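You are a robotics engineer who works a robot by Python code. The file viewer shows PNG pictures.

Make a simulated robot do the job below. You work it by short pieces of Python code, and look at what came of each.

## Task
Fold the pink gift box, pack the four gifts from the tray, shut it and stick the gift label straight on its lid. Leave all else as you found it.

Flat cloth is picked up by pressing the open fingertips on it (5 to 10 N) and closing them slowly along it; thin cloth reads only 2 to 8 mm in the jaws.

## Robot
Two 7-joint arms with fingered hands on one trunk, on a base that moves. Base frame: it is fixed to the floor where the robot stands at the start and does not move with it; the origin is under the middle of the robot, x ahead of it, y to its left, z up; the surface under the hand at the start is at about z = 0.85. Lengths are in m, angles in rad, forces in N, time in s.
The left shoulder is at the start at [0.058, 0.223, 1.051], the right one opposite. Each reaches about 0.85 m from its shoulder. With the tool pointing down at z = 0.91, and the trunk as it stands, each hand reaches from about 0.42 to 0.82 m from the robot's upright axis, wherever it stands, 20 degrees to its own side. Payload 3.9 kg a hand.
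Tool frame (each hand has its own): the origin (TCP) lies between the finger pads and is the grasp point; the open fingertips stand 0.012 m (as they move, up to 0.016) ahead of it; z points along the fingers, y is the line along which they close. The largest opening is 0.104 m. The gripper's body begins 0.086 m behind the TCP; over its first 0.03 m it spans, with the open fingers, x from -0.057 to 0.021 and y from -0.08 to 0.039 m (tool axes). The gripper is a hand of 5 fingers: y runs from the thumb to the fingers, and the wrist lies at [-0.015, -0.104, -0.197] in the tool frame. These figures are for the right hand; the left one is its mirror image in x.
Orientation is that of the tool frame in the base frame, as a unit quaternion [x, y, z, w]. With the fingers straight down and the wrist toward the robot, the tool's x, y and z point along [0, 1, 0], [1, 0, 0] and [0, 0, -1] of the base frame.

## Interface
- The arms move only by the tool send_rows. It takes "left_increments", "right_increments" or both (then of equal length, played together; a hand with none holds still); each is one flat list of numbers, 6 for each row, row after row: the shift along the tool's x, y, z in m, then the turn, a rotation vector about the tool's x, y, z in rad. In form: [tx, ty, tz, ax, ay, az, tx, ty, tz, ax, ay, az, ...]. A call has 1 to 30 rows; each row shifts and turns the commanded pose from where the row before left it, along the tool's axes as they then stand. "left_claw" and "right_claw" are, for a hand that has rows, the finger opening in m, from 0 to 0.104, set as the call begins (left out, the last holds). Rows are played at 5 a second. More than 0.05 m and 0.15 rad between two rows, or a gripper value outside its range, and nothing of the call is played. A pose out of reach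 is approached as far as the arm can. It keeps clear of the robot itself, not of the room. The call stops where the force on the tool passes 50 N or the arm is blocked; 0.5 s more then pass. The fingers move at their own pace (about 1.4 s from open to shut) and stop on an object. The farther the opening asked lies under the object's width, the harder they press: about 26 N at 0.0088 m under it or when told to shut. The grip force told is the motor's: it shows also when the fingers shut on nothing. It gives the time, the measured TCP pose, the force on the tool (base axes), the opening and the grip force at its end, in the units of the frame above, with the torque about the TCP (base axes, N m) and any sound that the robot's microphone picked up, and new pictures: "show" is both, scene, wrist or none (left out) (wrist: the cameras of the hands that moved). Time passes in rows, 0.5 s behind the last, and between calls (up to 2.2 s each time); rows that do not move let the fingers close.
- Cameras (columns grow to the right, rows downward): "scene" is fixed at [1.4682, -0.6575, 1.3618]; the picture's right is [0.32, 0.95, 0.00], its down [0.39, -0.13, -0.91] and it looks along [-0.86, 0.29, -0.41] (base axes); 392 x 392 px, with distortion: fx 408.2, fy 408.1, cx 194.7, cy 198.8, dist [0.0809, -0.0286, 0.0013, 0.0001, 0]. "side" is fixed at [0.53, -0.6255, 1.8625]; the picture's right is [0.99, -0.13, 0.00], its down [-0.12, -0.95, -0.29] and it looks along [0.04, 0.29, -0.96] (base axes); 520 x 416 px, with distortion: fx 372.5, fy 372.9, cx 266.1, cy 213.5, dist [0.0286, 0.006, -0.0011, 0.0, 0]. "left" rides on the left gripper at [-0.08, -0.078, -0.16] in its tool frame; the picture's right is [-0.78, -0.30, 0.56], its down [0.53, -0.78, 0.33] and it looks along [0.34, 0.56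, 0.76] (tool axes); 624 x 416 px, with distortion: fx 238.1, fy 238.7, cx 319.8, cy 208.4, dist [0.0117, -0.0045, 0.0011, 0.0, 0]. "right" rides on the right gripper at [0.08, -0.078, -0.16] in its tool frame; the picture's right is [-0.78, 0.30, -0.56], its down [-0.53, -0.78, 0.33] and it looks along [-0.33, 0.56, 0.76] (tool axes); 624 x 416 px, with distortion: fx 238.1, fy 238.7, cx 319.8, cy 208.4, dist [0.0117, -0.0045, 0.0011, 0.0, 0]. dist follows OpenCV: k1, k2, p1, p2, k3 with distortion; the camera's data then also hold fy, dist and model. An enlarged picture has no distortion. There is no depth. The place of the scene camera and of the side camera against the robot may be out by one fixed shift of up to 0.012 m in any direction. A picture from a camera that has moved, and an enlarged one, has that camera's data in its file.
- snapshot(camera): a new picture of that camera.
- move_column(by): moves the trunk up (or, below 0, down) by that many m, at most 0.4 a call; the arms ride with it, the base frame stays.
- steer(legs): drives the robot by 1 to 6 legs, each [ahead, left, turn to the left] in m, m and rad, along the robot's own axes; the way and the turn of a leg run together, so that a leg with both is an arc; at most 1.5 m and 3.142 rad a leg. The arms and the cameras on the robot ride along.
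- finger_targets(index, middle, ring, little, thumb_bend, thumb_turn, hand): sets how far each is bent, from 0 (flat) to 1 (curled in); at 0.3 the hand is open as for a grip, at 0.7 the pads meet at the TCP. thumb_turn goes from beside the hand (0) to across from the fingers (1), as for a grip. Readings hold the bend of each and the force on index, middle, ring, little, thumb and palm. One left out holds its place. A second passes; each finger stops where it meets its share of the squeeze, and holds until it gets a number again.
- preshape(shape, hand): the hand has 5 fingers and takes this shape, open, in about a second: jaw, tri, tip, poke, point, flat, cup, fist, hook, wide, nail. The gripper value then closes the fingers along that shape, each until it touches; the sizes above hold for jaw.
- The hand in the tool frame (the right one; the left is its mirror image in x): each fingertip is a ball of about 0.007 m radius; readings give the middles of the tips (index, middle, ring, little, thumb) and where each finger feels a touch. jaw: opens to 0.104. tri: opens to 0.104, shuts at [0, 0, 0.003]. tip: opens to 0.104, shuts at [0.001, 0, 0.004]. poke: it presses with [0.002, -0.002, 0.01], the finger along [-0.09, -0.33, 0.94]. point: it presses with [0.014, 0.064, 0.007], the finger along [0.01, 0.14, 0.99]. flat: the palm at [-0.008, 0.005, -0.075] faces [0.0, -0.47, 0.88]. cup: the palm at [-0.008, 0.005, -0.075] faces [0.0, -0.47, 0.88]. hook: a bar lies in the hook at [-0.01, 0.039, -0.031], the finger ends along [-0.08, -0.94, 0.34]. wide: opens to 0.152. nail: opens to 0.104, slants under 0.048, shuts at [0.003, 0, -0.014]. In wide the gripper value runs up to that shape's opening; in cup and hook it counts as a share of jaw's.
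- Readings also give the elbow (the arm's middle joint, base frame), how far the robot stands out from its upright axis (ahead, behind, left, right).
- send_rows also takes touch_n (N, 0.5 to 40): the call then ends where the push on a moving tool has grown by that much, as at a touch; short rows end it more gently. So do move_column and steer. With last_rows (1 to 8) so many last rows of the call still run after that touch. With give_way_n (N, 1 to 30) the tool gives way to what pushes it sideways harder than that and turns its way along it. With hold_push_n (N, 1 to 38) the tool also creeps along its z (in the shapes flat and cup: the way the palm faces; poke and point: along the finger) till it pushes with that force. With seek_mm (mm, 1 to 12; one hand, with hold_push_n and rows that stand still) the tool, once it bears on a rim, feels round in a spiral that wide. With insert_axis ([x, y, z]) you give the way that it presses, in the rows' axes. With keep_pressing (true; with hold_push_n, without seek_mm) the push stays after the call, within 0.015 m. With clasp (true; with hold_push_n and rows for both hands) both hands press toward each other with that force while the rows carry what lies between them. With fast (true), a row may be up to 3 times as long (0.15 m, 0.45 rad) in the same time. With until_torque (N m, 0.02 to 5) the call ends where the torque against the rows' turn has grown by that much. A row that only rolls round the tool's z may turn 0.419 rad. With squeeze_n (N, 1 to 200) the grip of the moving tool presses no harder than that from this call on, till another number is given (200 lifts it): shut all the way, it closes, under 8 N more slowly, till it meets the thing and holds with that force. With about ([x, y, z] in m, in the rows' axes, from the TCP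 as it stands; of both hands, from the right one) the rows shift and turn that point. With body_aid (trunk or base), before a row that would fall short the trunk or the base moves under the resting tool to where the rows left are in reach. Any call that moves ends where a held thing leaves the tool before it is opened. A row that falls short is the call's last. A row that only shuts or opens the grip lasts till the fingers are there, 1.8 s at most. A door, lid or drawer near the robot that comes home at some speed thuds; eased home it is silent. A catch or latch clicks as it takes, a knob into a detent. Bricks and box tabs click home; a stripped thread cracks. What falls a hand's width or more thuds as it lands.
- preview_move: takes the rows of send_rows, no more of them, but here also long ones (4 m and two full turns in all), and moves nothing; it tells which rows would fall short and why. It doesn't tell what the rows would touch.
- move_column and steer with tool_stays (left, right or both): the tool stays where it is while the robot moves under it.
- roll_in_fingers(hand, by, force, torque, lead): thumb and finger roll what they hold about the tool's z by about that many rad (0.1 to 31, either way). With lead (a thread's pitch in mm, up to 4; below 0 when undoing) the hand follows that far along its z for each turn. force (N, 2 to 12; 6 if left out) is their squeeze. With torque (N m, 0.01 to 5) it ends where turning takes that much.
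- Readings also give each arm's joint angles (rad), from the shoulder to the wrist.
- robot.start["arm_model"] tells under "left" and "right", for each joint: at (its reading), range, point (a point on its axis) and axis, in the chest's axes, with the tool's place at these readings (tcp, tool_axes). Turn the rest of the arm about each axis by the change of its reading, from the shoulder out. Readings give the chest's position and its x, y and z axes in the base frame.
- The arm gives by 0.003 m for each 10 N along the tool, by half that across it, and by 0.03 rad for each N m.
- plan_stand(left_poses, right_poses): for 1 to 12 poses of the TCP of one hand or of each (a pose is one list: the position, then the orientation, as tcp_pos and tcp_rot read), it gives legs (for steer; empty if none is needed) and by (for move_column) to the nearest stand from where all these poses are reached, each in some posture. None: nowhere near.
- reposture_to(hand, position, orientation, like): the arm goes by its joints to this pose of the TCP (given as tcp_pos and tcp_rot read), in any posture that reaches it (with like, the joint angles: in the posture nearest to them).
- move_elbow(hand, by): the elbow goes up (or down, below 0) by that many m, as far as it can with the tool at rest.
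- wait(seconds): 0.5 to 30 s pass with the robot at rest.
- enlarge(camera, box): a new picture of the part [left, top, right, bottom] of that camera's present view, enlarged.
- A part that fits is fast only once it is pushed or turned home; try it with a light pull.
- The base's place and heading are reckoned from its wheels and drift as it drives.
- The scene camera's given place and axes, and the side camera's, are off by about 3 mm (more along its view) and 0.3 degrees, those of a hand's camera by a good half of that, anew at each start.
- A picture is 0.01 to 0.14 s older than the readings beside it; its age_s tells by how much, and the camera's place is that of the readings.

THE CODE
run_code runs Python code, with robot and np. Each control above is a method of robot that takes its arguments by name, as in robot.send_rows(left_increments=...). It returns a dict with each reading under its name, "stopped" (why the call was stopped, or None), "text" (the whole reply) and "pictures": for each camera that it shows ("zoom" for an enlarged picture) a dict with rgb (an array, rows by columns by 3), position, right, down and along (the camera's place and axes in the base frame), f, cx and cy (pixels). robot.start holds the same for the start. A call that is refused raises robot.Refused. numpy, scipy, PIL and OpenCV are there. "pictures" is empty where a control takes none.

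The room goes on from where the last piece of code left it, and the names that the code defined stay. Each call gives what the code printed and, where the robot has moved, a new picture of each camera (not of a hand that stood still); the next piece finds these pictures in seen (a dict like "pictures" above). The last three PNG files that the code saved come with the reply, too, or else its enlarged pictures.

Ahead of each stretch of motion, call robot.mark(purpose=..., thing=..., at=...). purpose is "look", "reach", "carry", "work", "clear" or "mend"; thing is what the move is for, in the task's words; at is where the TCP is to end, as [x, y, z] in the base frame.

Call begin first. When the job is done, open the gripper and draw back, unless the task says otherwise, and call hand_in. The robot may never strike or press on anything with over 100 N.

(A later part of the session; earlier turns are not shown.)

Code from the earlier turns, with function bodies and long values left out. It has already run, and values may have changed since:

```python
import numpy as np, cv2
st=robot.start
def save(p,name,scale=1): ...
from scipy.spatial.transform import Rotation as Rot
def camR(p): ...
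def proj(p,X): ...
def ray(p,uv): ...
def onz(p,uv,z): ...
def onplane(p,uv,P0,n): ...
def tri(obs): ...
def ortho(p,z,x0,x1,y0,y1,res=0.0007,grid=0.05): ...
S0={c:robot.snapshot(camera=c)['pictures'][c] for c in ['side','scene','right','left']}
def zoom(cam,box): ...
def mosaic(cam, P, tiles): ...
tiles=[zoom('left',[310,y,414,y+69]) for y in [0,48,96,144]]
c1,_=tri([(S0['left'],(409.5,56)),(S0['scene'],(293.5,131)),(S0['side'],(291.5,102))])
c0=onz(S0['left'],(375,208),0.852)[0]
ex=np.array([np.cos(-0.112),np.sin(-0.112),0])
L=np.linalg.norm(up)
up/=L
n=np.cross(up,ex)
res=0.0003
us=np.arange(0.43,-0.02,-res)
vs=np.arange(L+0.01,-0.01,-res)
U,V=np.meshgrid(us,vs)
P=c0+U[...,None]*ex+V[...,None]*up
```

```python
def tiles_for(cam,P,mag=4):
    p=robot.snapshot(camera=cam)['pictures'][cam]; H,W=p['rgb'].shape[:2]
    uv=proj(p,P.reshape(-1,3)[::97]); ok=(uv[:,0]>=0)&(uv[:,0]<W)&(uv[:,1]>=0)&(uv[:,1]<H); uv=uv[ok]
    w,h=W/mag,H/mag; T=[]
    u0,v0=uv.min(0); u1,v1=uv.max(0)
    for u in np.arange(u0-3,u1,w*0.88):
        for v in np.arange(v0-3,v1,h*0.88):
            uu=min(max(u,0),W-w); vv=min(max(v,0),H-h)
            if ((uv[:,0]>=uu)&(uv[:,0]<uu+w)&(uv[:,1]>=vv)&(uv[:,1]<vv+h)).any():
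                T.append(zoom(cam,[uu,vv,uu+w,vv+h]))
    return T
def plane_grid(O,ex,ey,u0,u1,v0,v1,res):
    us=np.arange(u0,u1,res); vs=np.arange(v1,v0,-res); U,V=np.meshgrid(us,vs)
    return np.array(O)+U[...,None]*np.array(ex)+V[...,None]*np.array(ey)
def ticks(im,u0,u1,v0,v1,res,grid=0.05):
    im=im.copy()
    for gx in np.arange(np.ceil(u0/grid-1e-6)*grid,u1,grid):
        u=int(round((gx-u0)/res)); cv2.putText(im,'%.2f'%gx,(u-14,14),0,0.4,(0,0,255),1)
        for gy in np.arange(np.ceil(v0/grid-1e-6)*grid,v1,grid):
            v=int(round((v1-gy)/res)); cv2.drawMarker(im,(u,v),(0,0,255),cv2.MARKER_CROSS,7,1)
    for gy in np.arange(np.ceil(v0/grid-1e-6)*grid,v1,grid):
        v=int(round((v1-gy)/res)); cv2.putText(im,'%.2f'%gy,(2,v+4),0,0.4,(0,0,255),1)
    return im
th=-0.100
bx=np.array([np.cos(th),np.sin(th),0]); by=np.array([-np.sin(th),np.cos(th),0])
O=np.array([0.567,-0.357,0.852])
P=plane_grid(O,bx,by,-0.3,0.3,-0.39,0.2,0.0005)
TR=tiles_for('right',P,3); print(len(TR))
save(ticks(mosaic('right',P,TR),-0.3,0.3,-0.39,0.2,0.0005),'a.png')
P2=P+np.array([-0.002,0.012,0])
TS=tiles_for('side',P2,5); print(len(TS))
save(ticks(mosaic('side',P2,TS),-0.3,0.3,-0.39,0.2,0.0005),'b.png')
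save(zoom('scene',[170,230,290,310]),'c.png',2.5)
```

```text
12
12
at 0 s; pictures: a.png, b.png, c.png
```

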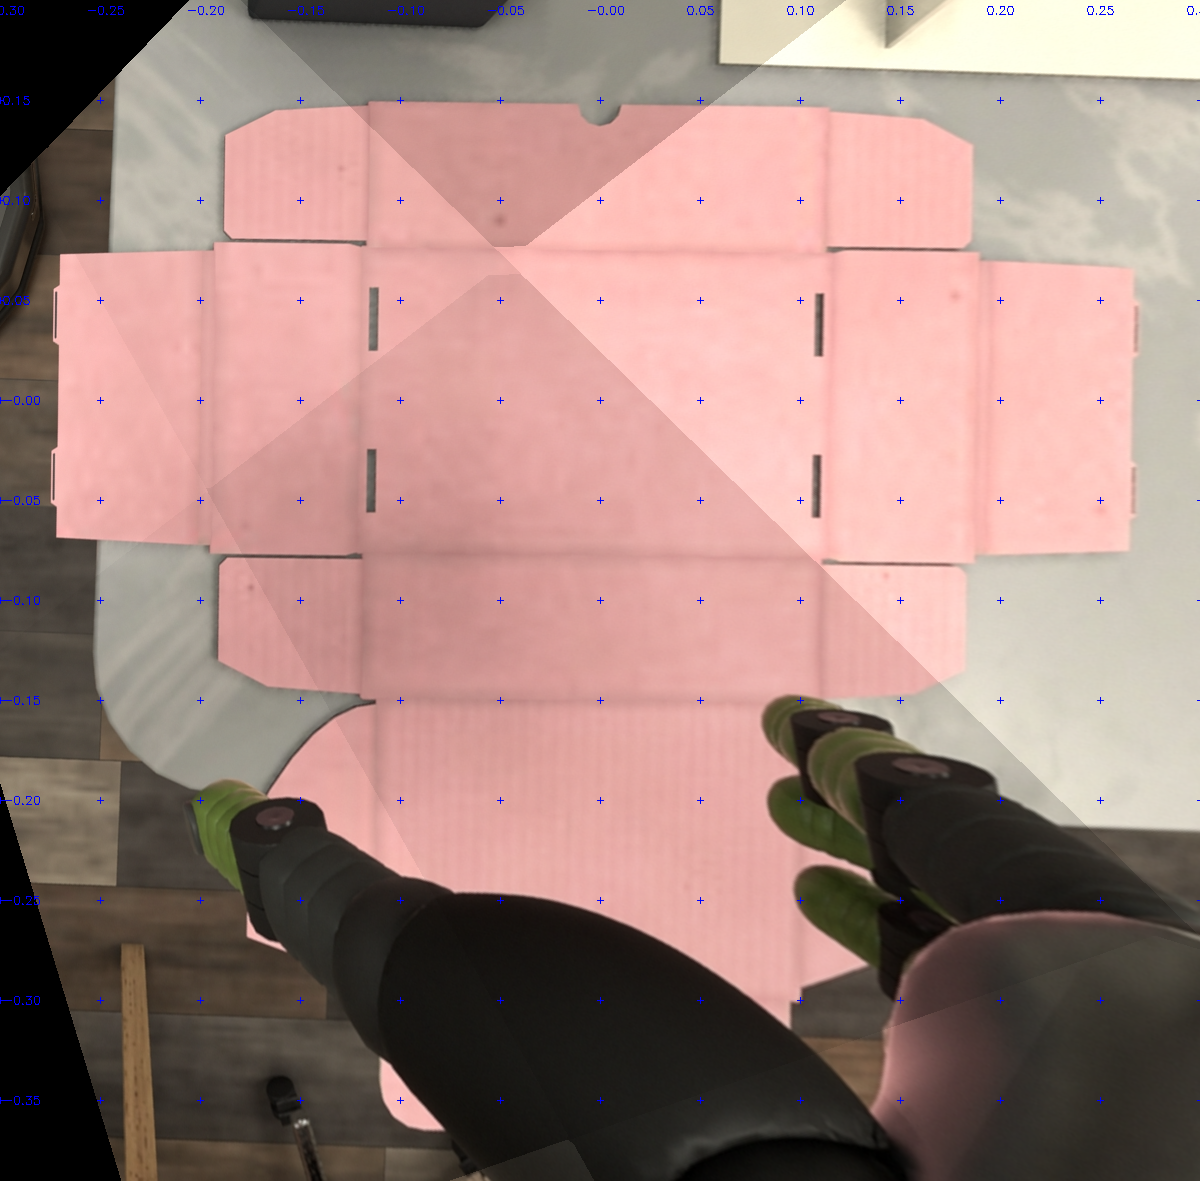

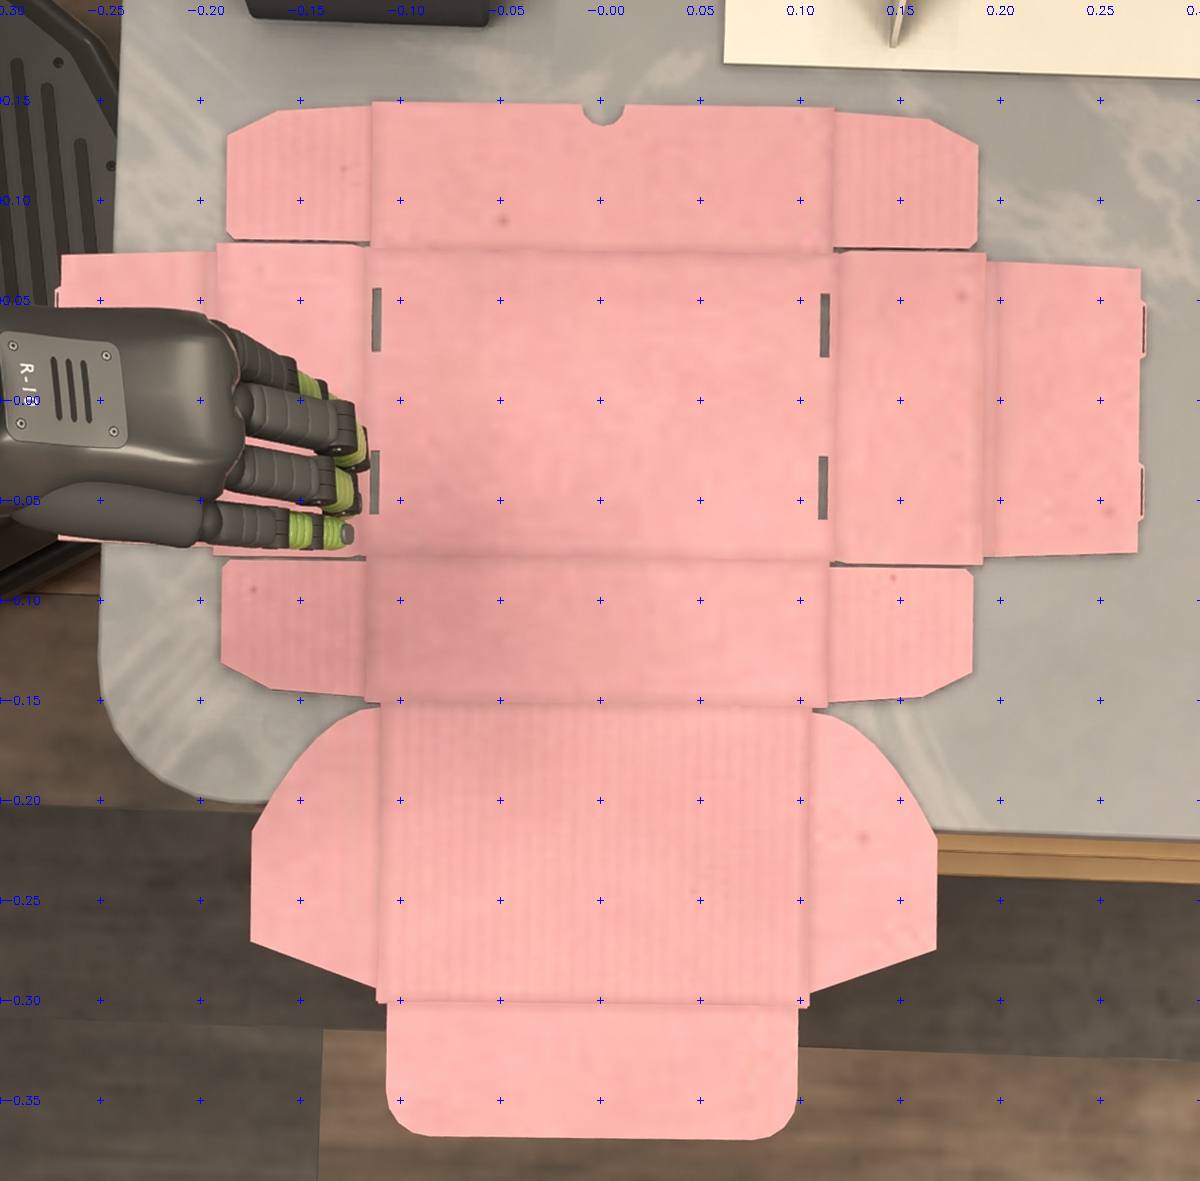

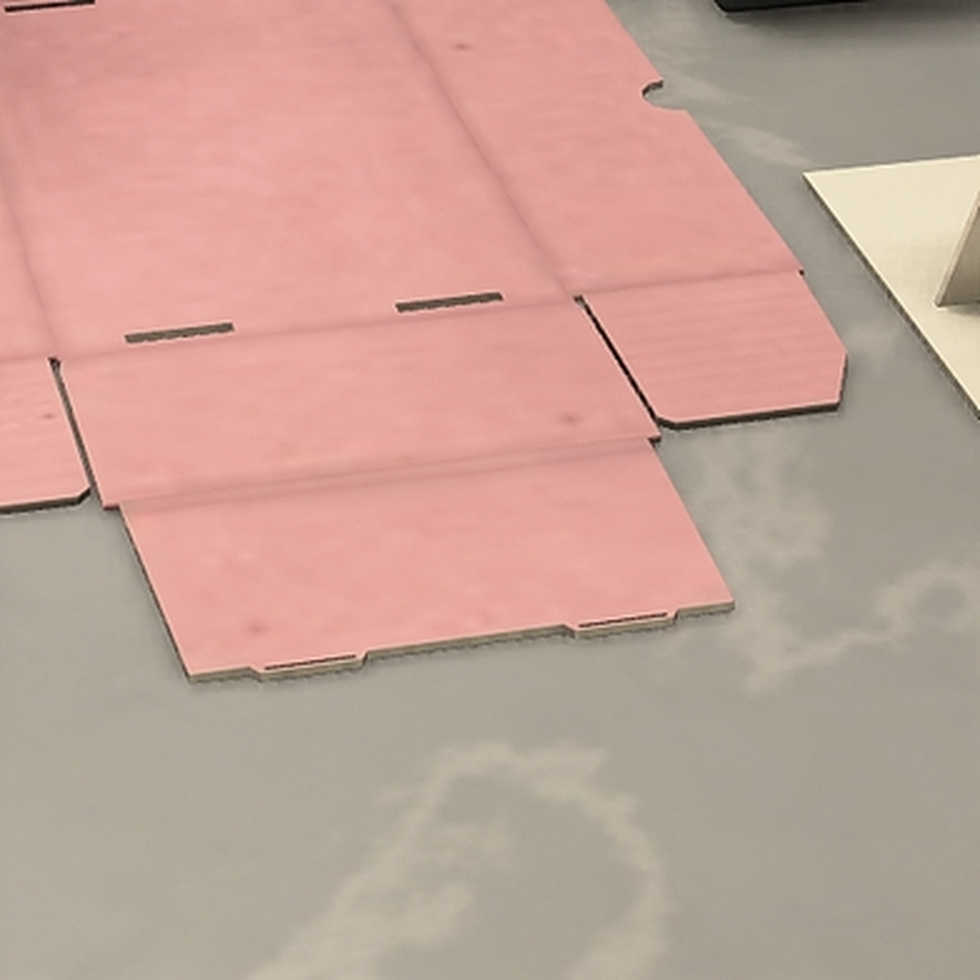

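```python
def ortho2(p,z,x0,x1,y0,y1,res,grid):
    im=ortho(p,z,x0,x1,y0,y1,res,0)
    xs=np.arange(x0,x1,res); ys=np.arange(y1,y0,-res)
    X,Y=np.meshgrid(xs,ys); c=(np.stack([X,Y,np.full(X.shape,z)],-1)-p['position'])@camR(p).T
    bad=(c[...,2]<0.05)|(np.hypot(c[...,0],c[...,1])/np.maximum(c[...,2],1e-3)>1.9)
    im[bad]=0
    return ticks(im,x0,x1,y0,y1,res,grid)
a=ortho2(S0['right'],0,-0.8,2.8,-2.6,1.4,0.005,0.5); b=ortho2(S0['left'],0,-0.8,2.8,-2.6,1.4,0.005,0.5)
save(np.hstack([a,b]),'a.png')
a=ortho2(S0['side'],0,-0.8,2.8,-2.6,1.4,0.005,0.5); b=ortho2(S0['scene'],0,-2.0,1.6,-2.6,1.4,0.005,0.5)
save(np.hstack([a,b]),'b.png')
save(zoom('right',[290,200,530,416]),'c.png',2)
```

```text
at 0 s; pictures: a.png, b.png, c.png
```

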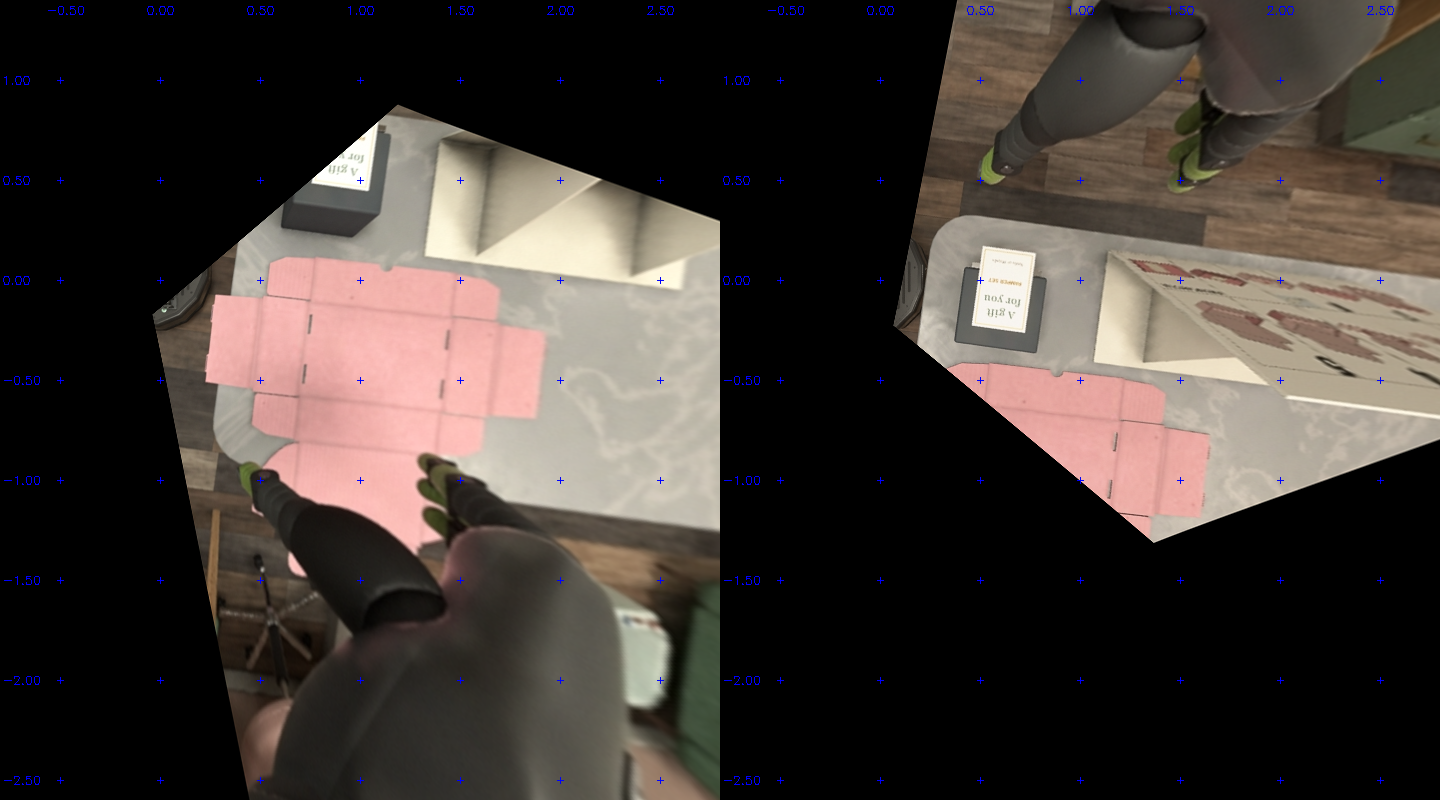

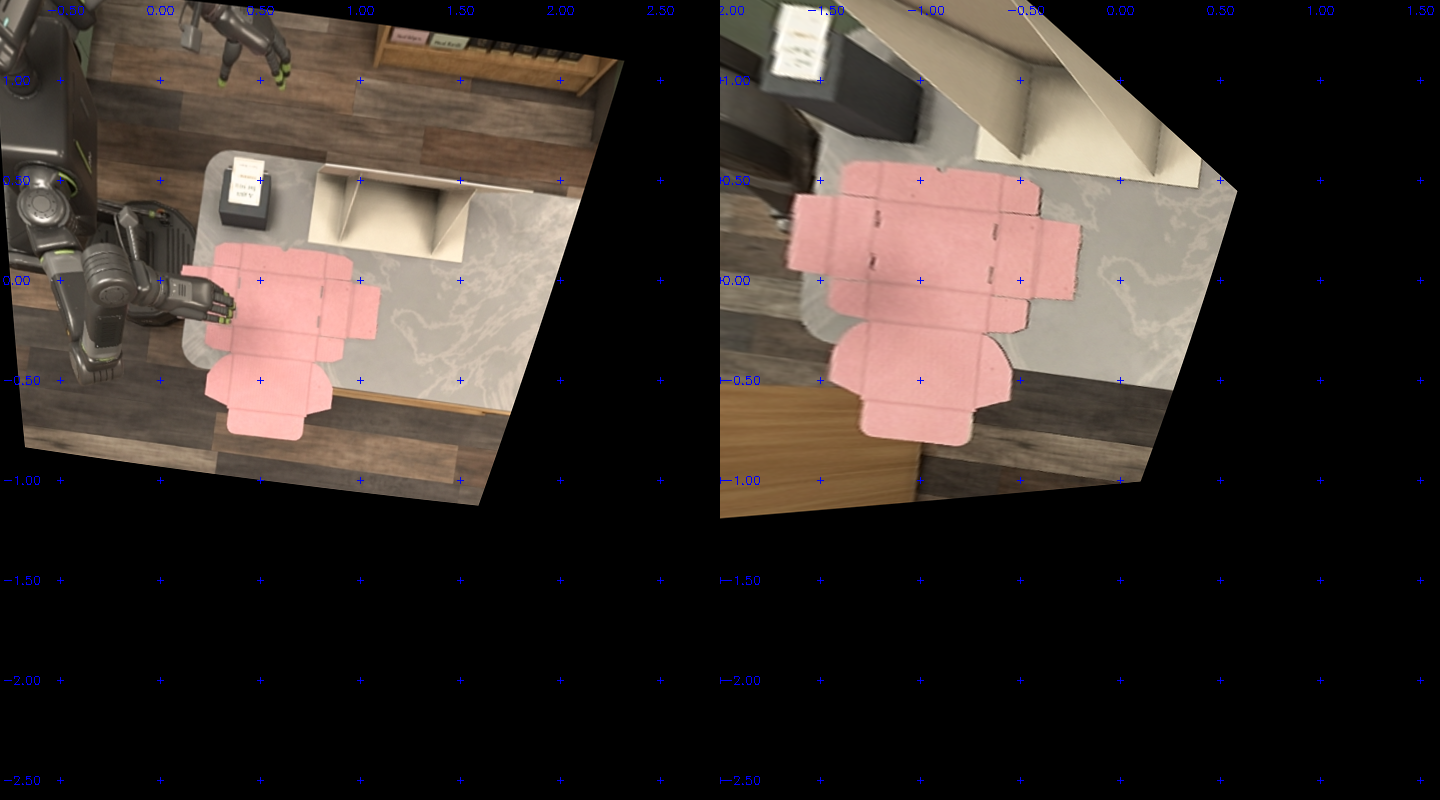

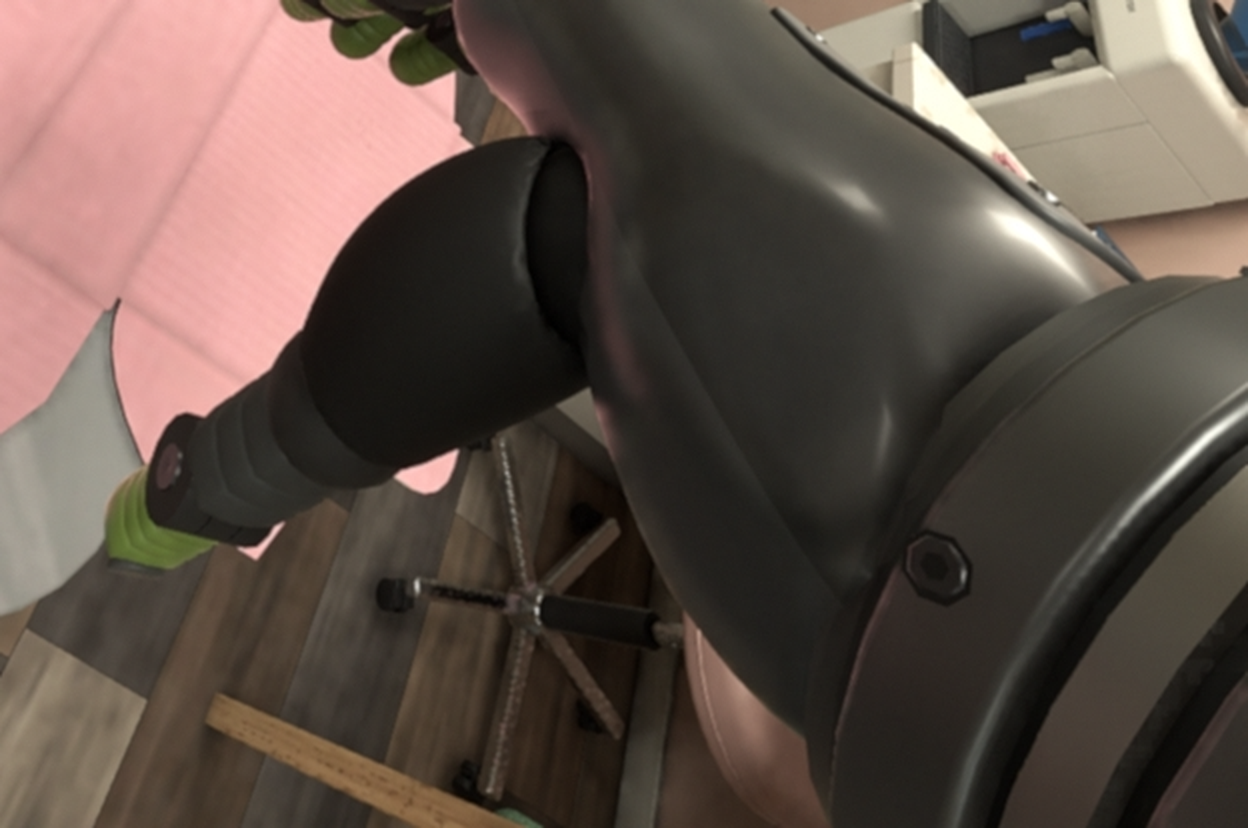

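```python
save(zoom('side',[150,0,265,70]),'a.png',2)
save(zoom('scene',[80,15,200,150]),'b.png',2.2)
save(zoom('left',[240,150,390,360]),'c.png',2)
import inspect
print([m for m in dir(robot) if not m.startswith('_')])
```

```text
['Refused', 'start']
at 0 s; pictures: a.png, b.png, c.png
```

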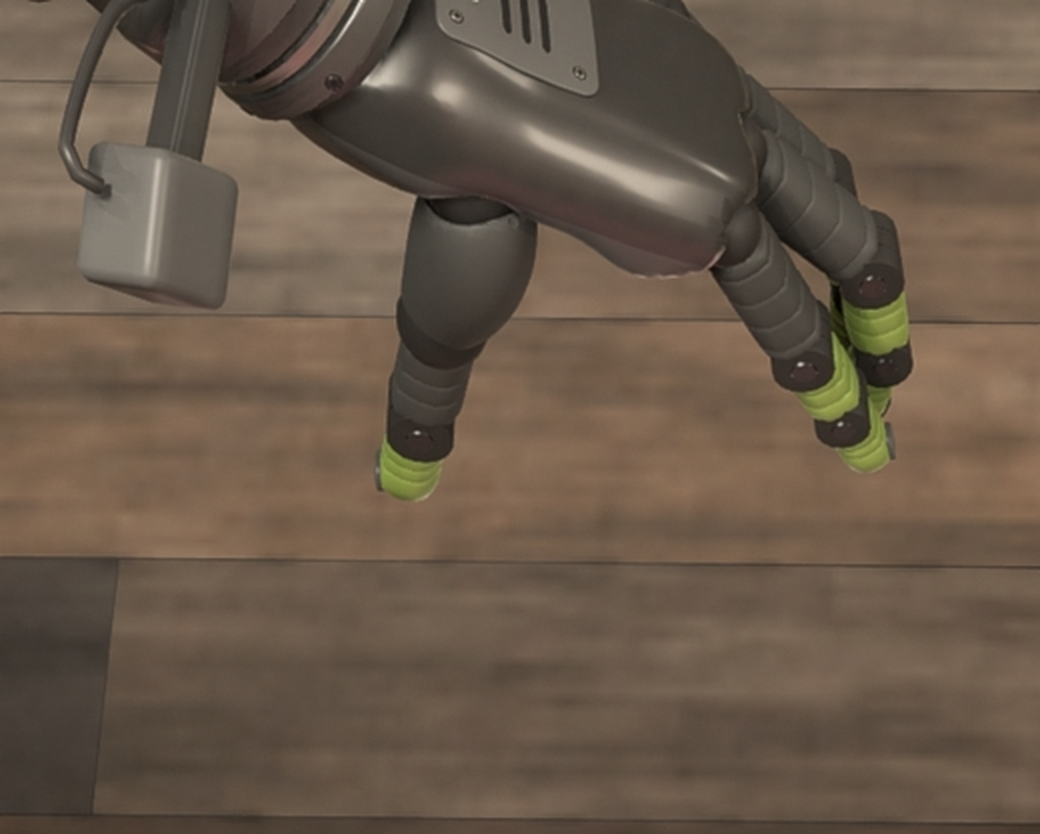

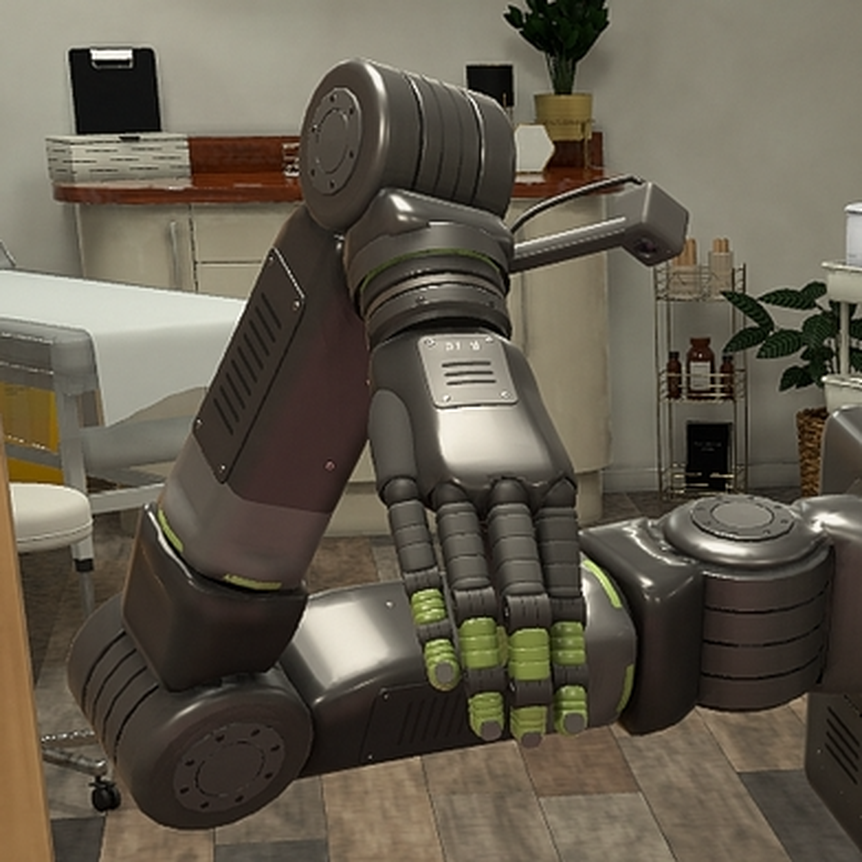

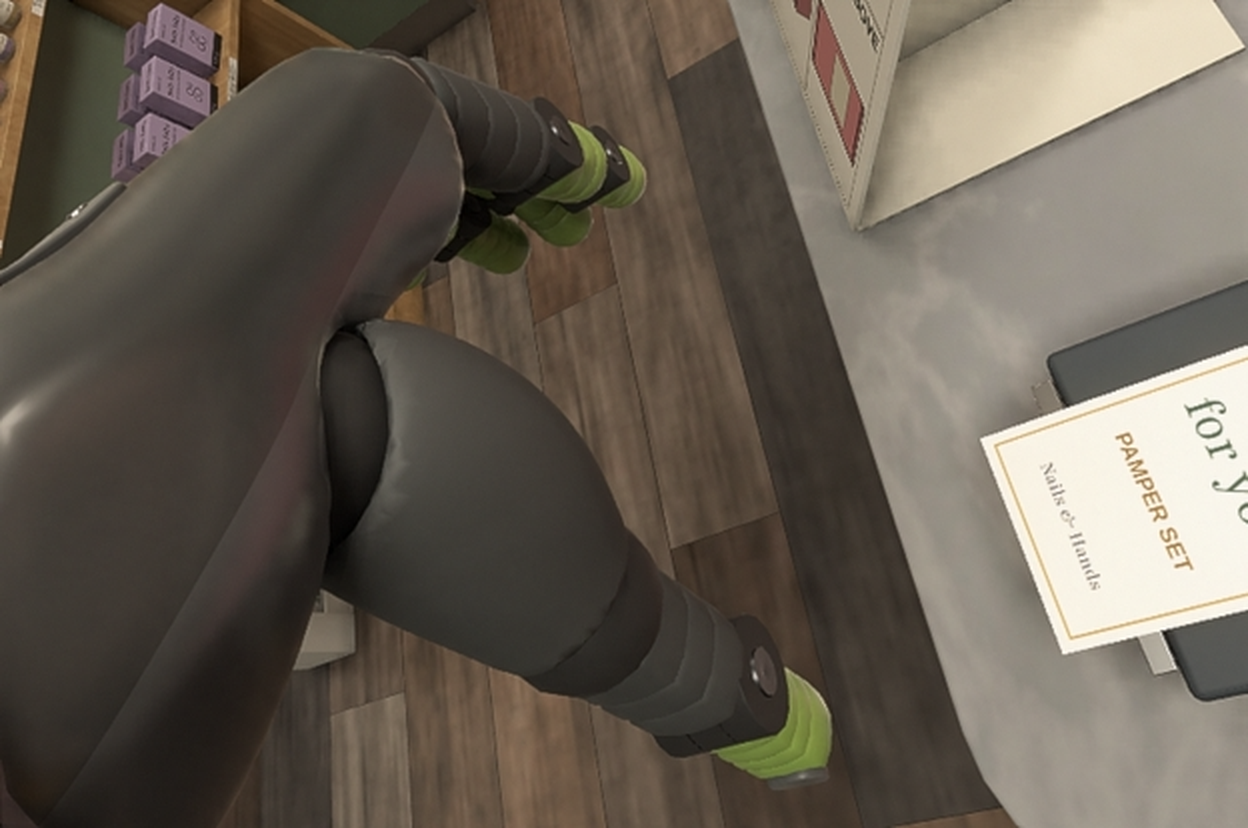

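```python
AM=st['arm_model']
def T_of(R,p):
    T=np.eye(4); T[:3,:3]=R; T[:3,3]=p; return T
def orth(R):
    u,s,vt=np.linalg.svd(np.array(R,float)); return u@vt
def pose(r,h): return T_of(Rot.from_quat(r[h+'_tcp_rot']).as_matrix(),r[h+'_tcp_pos'])
def chestT(r): return T_of(orth(np.array(r['chest axes']).T),r['chest position'])
ARM={}
for h in ['left','right']:
    m=AM[h]; ax=np.array(m['axis']); ax/=np.linalg.norm(ax,axis=1,keepdims=True)
    ARM[h]=dict(q0=np.array(m['at']),lim=np.array(m['range']),pt=np.array(m['point']),ax=ax,M=T_of(orth(np.array(m['tool_axes']).T),m['tcp']))
def rod(a,t):
    K=np.array([[0,-a[2],a[1]],[a[2],0,-a[0]],[-a[1],a[0],0]]); return np.eye(3)+np.sin(t)*K+(1-np.cos(t))*K@K
def fk(h,q,C):
    A=ARM[h]; T=C.copy(); pts=[];axs=[]
    for i in range(7):
        pts.append(T[:3,:3]@A['pt'][i]+T[:3,3]); axs.append(T[:3,:3]@A['ax'][i])
        R=rod(A['ax'][i],q[i]-A['q0'][i]); T=T@T_of(R,A['pt'][i]-R@A['pt'][i])
    return T@A['M'],np.array(pts),np.array(axs)
def ik(h,Tg,C,q,it=60,center=0.15):
    A=ARM[h]; lo,hi=A['lim'][:,0]+0.03,A['lim'][:,1]-0.03; q=np.array(q,float); mid=(lo+hi)/2; half=(hi-lo)/2
    for k in range(it):
        T,P,X=fk(h,q,C)
        e=np.r_[Tg[:3,3]-T[:3,3],0.3*Rot.from_matrix(Tg[:3,:3]@T[:3,:3].T).as_rotvec()]
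        J=np.vstack([np.cross(X,T[:3,3]-P).T,0.3*X.T])
        w=np.ones(7)
        for _ in range(3):
            Jw=J*w; Jp=Jw.T@np.linalg.inv(Jw@Jw.T+1e-4*np.eye(6))
            g=-center*((q-mid)/half)**5*w*(k<it-8)
            dq=Jp@e+(g-Jp@Jw@g)
            bad=((q+dq>hi)&(q>hi-1e-3))|((q+dq<lo)&(q<lo+1e-3))
            if not (bad&(w>0)).any(): break
            w[bad]=0
        dq*=min(1,0.3/max(np.abs(dq).max(),1e-9)); q=np.clip(q+dq,lo,hi)
    T,P,X=fk(h,q,C)
    return q,np.linalg.norm(Tg[:3,3]-T[:3,3]),np.linalg.norm(Rot.from_matrix(Tg[:3,:3]@T[:3,:3].T).as_rotvec())
C0=chestT(st)
for h in ['left','right']:
    T,P,X=fk(h,st[h+'_joint angles'],C0); print(h,T[:3,3]-st[h+'_tcp_pos'],P.round(3))
TL=pose(st,'left')
sh=np.array([0.002,-0.012,0])
Pp=plane_grid(TL[:3,3]-sh+TL[:3,0]*-0.005,TL[:3,1],-TL[:3,2],-0.14,0.10,-0.03,0.2,0.0003)
tl=[zoom('side',[150,0,237,70]),zoom('side',[190,0,277,70])]
save(ticks(mosaic('side',Pp,tl),-0.14,0.10,-0.03,0.2,0.0003,0.02),'a.png')
r=robot.preview_move(right_increments=[0,0.1,0.2,0,0,0]); print(r['text']); print(r.keys())
```

```text
left [-0.00105051  0.00094737  0.00092623] [[0.057 0.153 1.05 ]
 [0.057 0.223 1.05 ]
 [0.146 0.242 1.088]
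 [0.354 0.27  1.183]
 [0.38  0.191 1.236]
 [0.398 0.011 1.334]
 [0.431 0.011 1.29 ]]
right [-0.00144219  0.00186532  0.00165363] [[ 0.057 -0.154  1.05 ]
 [ 0.057 -0.223  1.051]
 [ 0.084 -0.318  1.044]
 [ 0.156 -0.536  1.044]
 [ 0.205 -0.517  1.128]
 [ 0.29  -0.438  1.298]
 [ 0.323 -0.438  1.254]]
every row is in reach
right fingertips at the last pose, as now bent (base frame): [[0.553, -0.418, 0.897], [0.554, -0.435, 0.896], [0.554, -0.452, 0.9], [0.552, -0.467, 0.919], [0.436, -0.424, 0.898]]
dict_keys(['stopped', 'text', 'every row is in reach', 'right fingertips at the last pose, as now bent (base frame)', 'pictures'])
at 0 s; pictures: scene, side, a.png
```

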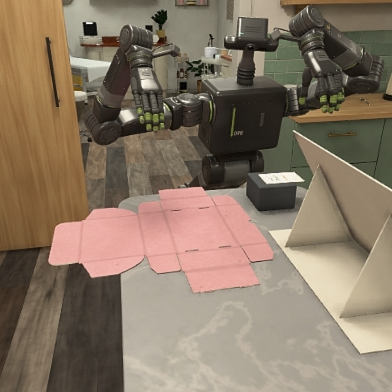

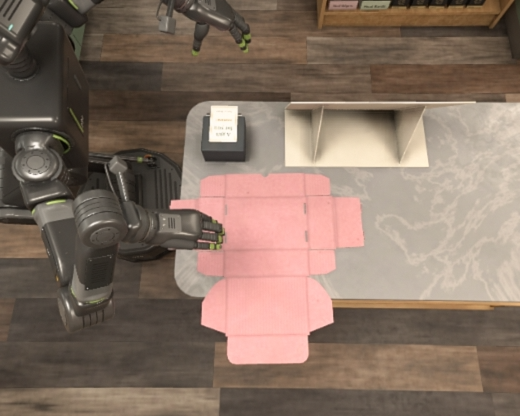

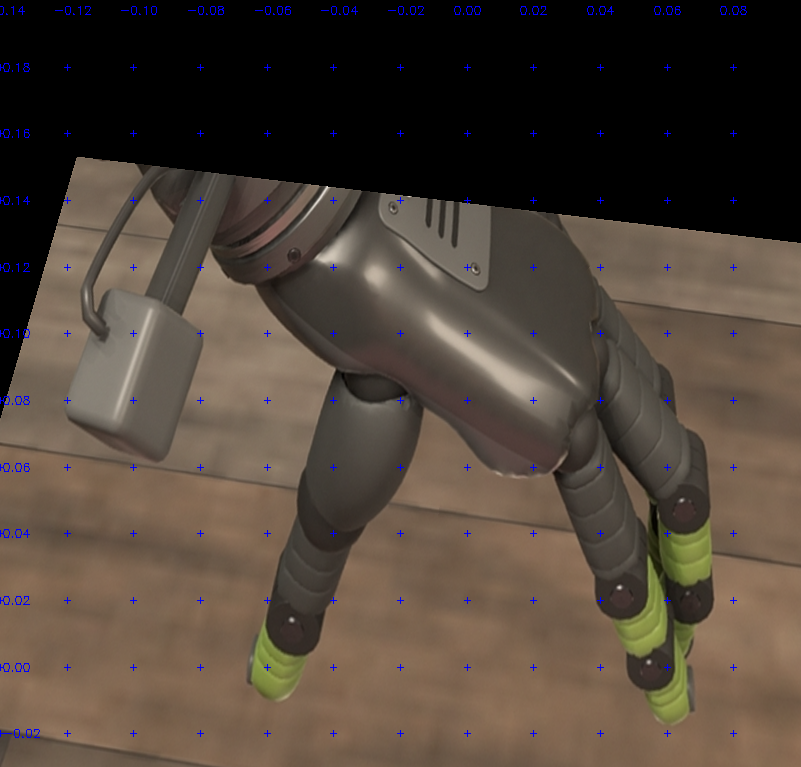

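```python
ZT=0.850; TH=0.0025
def Rz(a): return rod(np.array([0,0,1.]),a)
def Rx(a): return rod(np.array([1.,0,0]),a)
def Ry(a): return rod(np.array([0,1.,0]),a)
D=np.deg2rad
def frame(x,y,a,z=ZT): return T_of(Rz(a),[x,y,z])
def ap(T,P): P=np.array(P,float); return P@T[:3,:3].T+T[:3,3]
inv=np.linalg.inv
HL,HW=0.115,0.0765
def mirx(p): return [(-x,y) for x,y in p][::-1]
def miry(p): return [(x,-y) for x,y in p][::-1]
ear=[(HL,0.081),(0.184,0.081),(0.187,0.084),(0.187,0.132),(0.163,0.144),(HL,0.1465)]
PAN={ 'floor':(None,None,None,[(-HL,-HW),(HL,-HW),(HL,HW),(-HL,HW)]),
 'F':('floor',(0,HW),(1,0),[(-HL,HW),(HL,HW),(HL,0.149),(-HL,0.149)]),
 'B':('floor',(0,-HW),(-1,0),[(-HL,-0.150),(HL,-0.150),(HL,-HW),(-HL,-HW)]),
 'eFp':('F',(HL,0),(0,-1),ear),'eFn':('F',(-HL,0),(0,1),mirx(ear)),
 'eBp':('B',(HL,0),(0,-1),miry(ear)),'eBn':('B',(-HL,0),(0,1),miry(mirx(ear))),
 'lid':('B',(0,-0.1505),(-1,0),[(-0.1075,-0.300),(0.1075,-0.300),(0.1075,-0.1505),(-0.1075,-0.1505)]),
 'tuck':('lid',(0,-0.300),(-1,0),[(-0.102,-0.300),(-0.102,-0.347),(-0.096,-0.360),(-0.083,-0.366),(0.083,-0.366),(0.096,-0.360),(0.102,-0.347),(0.102,-0.300)])}
fl=[(0.1065,-0.1535),(0.1065,-0.294),(0.170,-0.271),(0.170,-0.216),(0.152,-0.185),(0.135,-0.166),(0.118,-0.156)]
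PAN['fp']=('lid',(0.1065,0),(0,-1),fl); PAN['fn']=('lid',(-0.1065,0),(0,1),mirx(fl))
for s,nm in [(1,'p'),(-1,'n')]:
    f=(lambda p:p) if s>0 else mirx
    PAN['O'+nm]=('floor',(s*0.1175,0),(0,-s),f([(0.1175,-0.0775),(0.191,-0.0775),(0.191,0.0775),(0.1175,0.0775)]))
    PAN['S'+nm]=('O'+nm,(s*0.191,0),(0,-s),f([(0.191,-0.0735),(0.198,-0.0735),(0.198,0.0735),(0.191,0.0735)]))
    PAN['I'+nm]=('S'+nm,(s*0.198,0),(0,-s),f([(0.198,-0.0735),(0.268,-0.0705),(0.268,0.0705),(0.198,0.0735)]))
def panelT(ang):
    Ts={}
    for k,(par,pt,ax,poly) in PAN.items():
        if par is None: Ts[k]=T_of(np.eye(3),[0,0,TH]); continue
        R=rod(np.array([ax[0],ax[1],0.]),D(ang.get(k,0))); p=np.array([pt[0],pt[1],-TH/2])
        Ts[k]=Ts[par]@T_of(R,p-R@p)
    return Ts
def polys(Bf,ang):
    Ts=panelT(ang); return {k:ap(Bf@Ts[k],np.c_[np.array(PAN[k][3]),np.zeros(len(PAN[k][3]))]) for k in PAN}
def overlay(p,Bf,ang,scale=1,col=(0,0,255),im=None):
    if im is None: im=cv2.resize(p['rgb'],None,fx=scale,fy=scale,interpolation=cv2.INTER_CUBIC)
    for k,P in polys(Bf,ang).items():
        for i in range(len(P)):
            s=np.linspace(0,1,6)[:,None]; uv=proj(p,P[i]*(1-s)+P[(i+1)%len(P)]*s)
            if (np.abs(uv)>4000).any(): continue
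            cv2.polylines(im,[np.round(((uv+0.5)*scale-0.5)*16).astype(np.int32)],False,col,1,cv2.LINE_AA,4)
    return im
# fit from the mosaics' floor corners
def mos2w(uv): uv=np.array(uv,float); return O+((uv[:,0]-600)/2000)[:,None]*bx+((400-uv[:,1])/2000)[:,None]*by
cr=mos2w([(368,247),(826,253),(822,558),(363,553)]); print(cr.mean(0), np.arctan2(*(cr[1]+cr[2]-cr[0]-cr[3])[1::-1]))
Bf=frame(0.5645,-0.358,-0.111)
SH={'side':np.array([0.000,-0.012,0.]),'scene':np.array([0.0,-0.012,0.])}
def fix(p,c):
    p=dict(p)
    if c in SH: p['position']=p['position']+SH[c]
    return p
def Z(c,box): return fix(zoom(c,box),c)
save(overlay(Z('side',[160,160,380,380]),Bf,{},2),'a.png')
save(overlay(Z('scene',[40,140,320,320]),Bf,{},2.5),'b.png')
save(overlay(Z('left',[440,0,624,300]),Bf,{},2),'c.png')
```

```text
[ 0.56425084 -0.35810607  0.852     ] -0.11199506262741445
at 0 s; pictures: a.png, b.png, c.png
```

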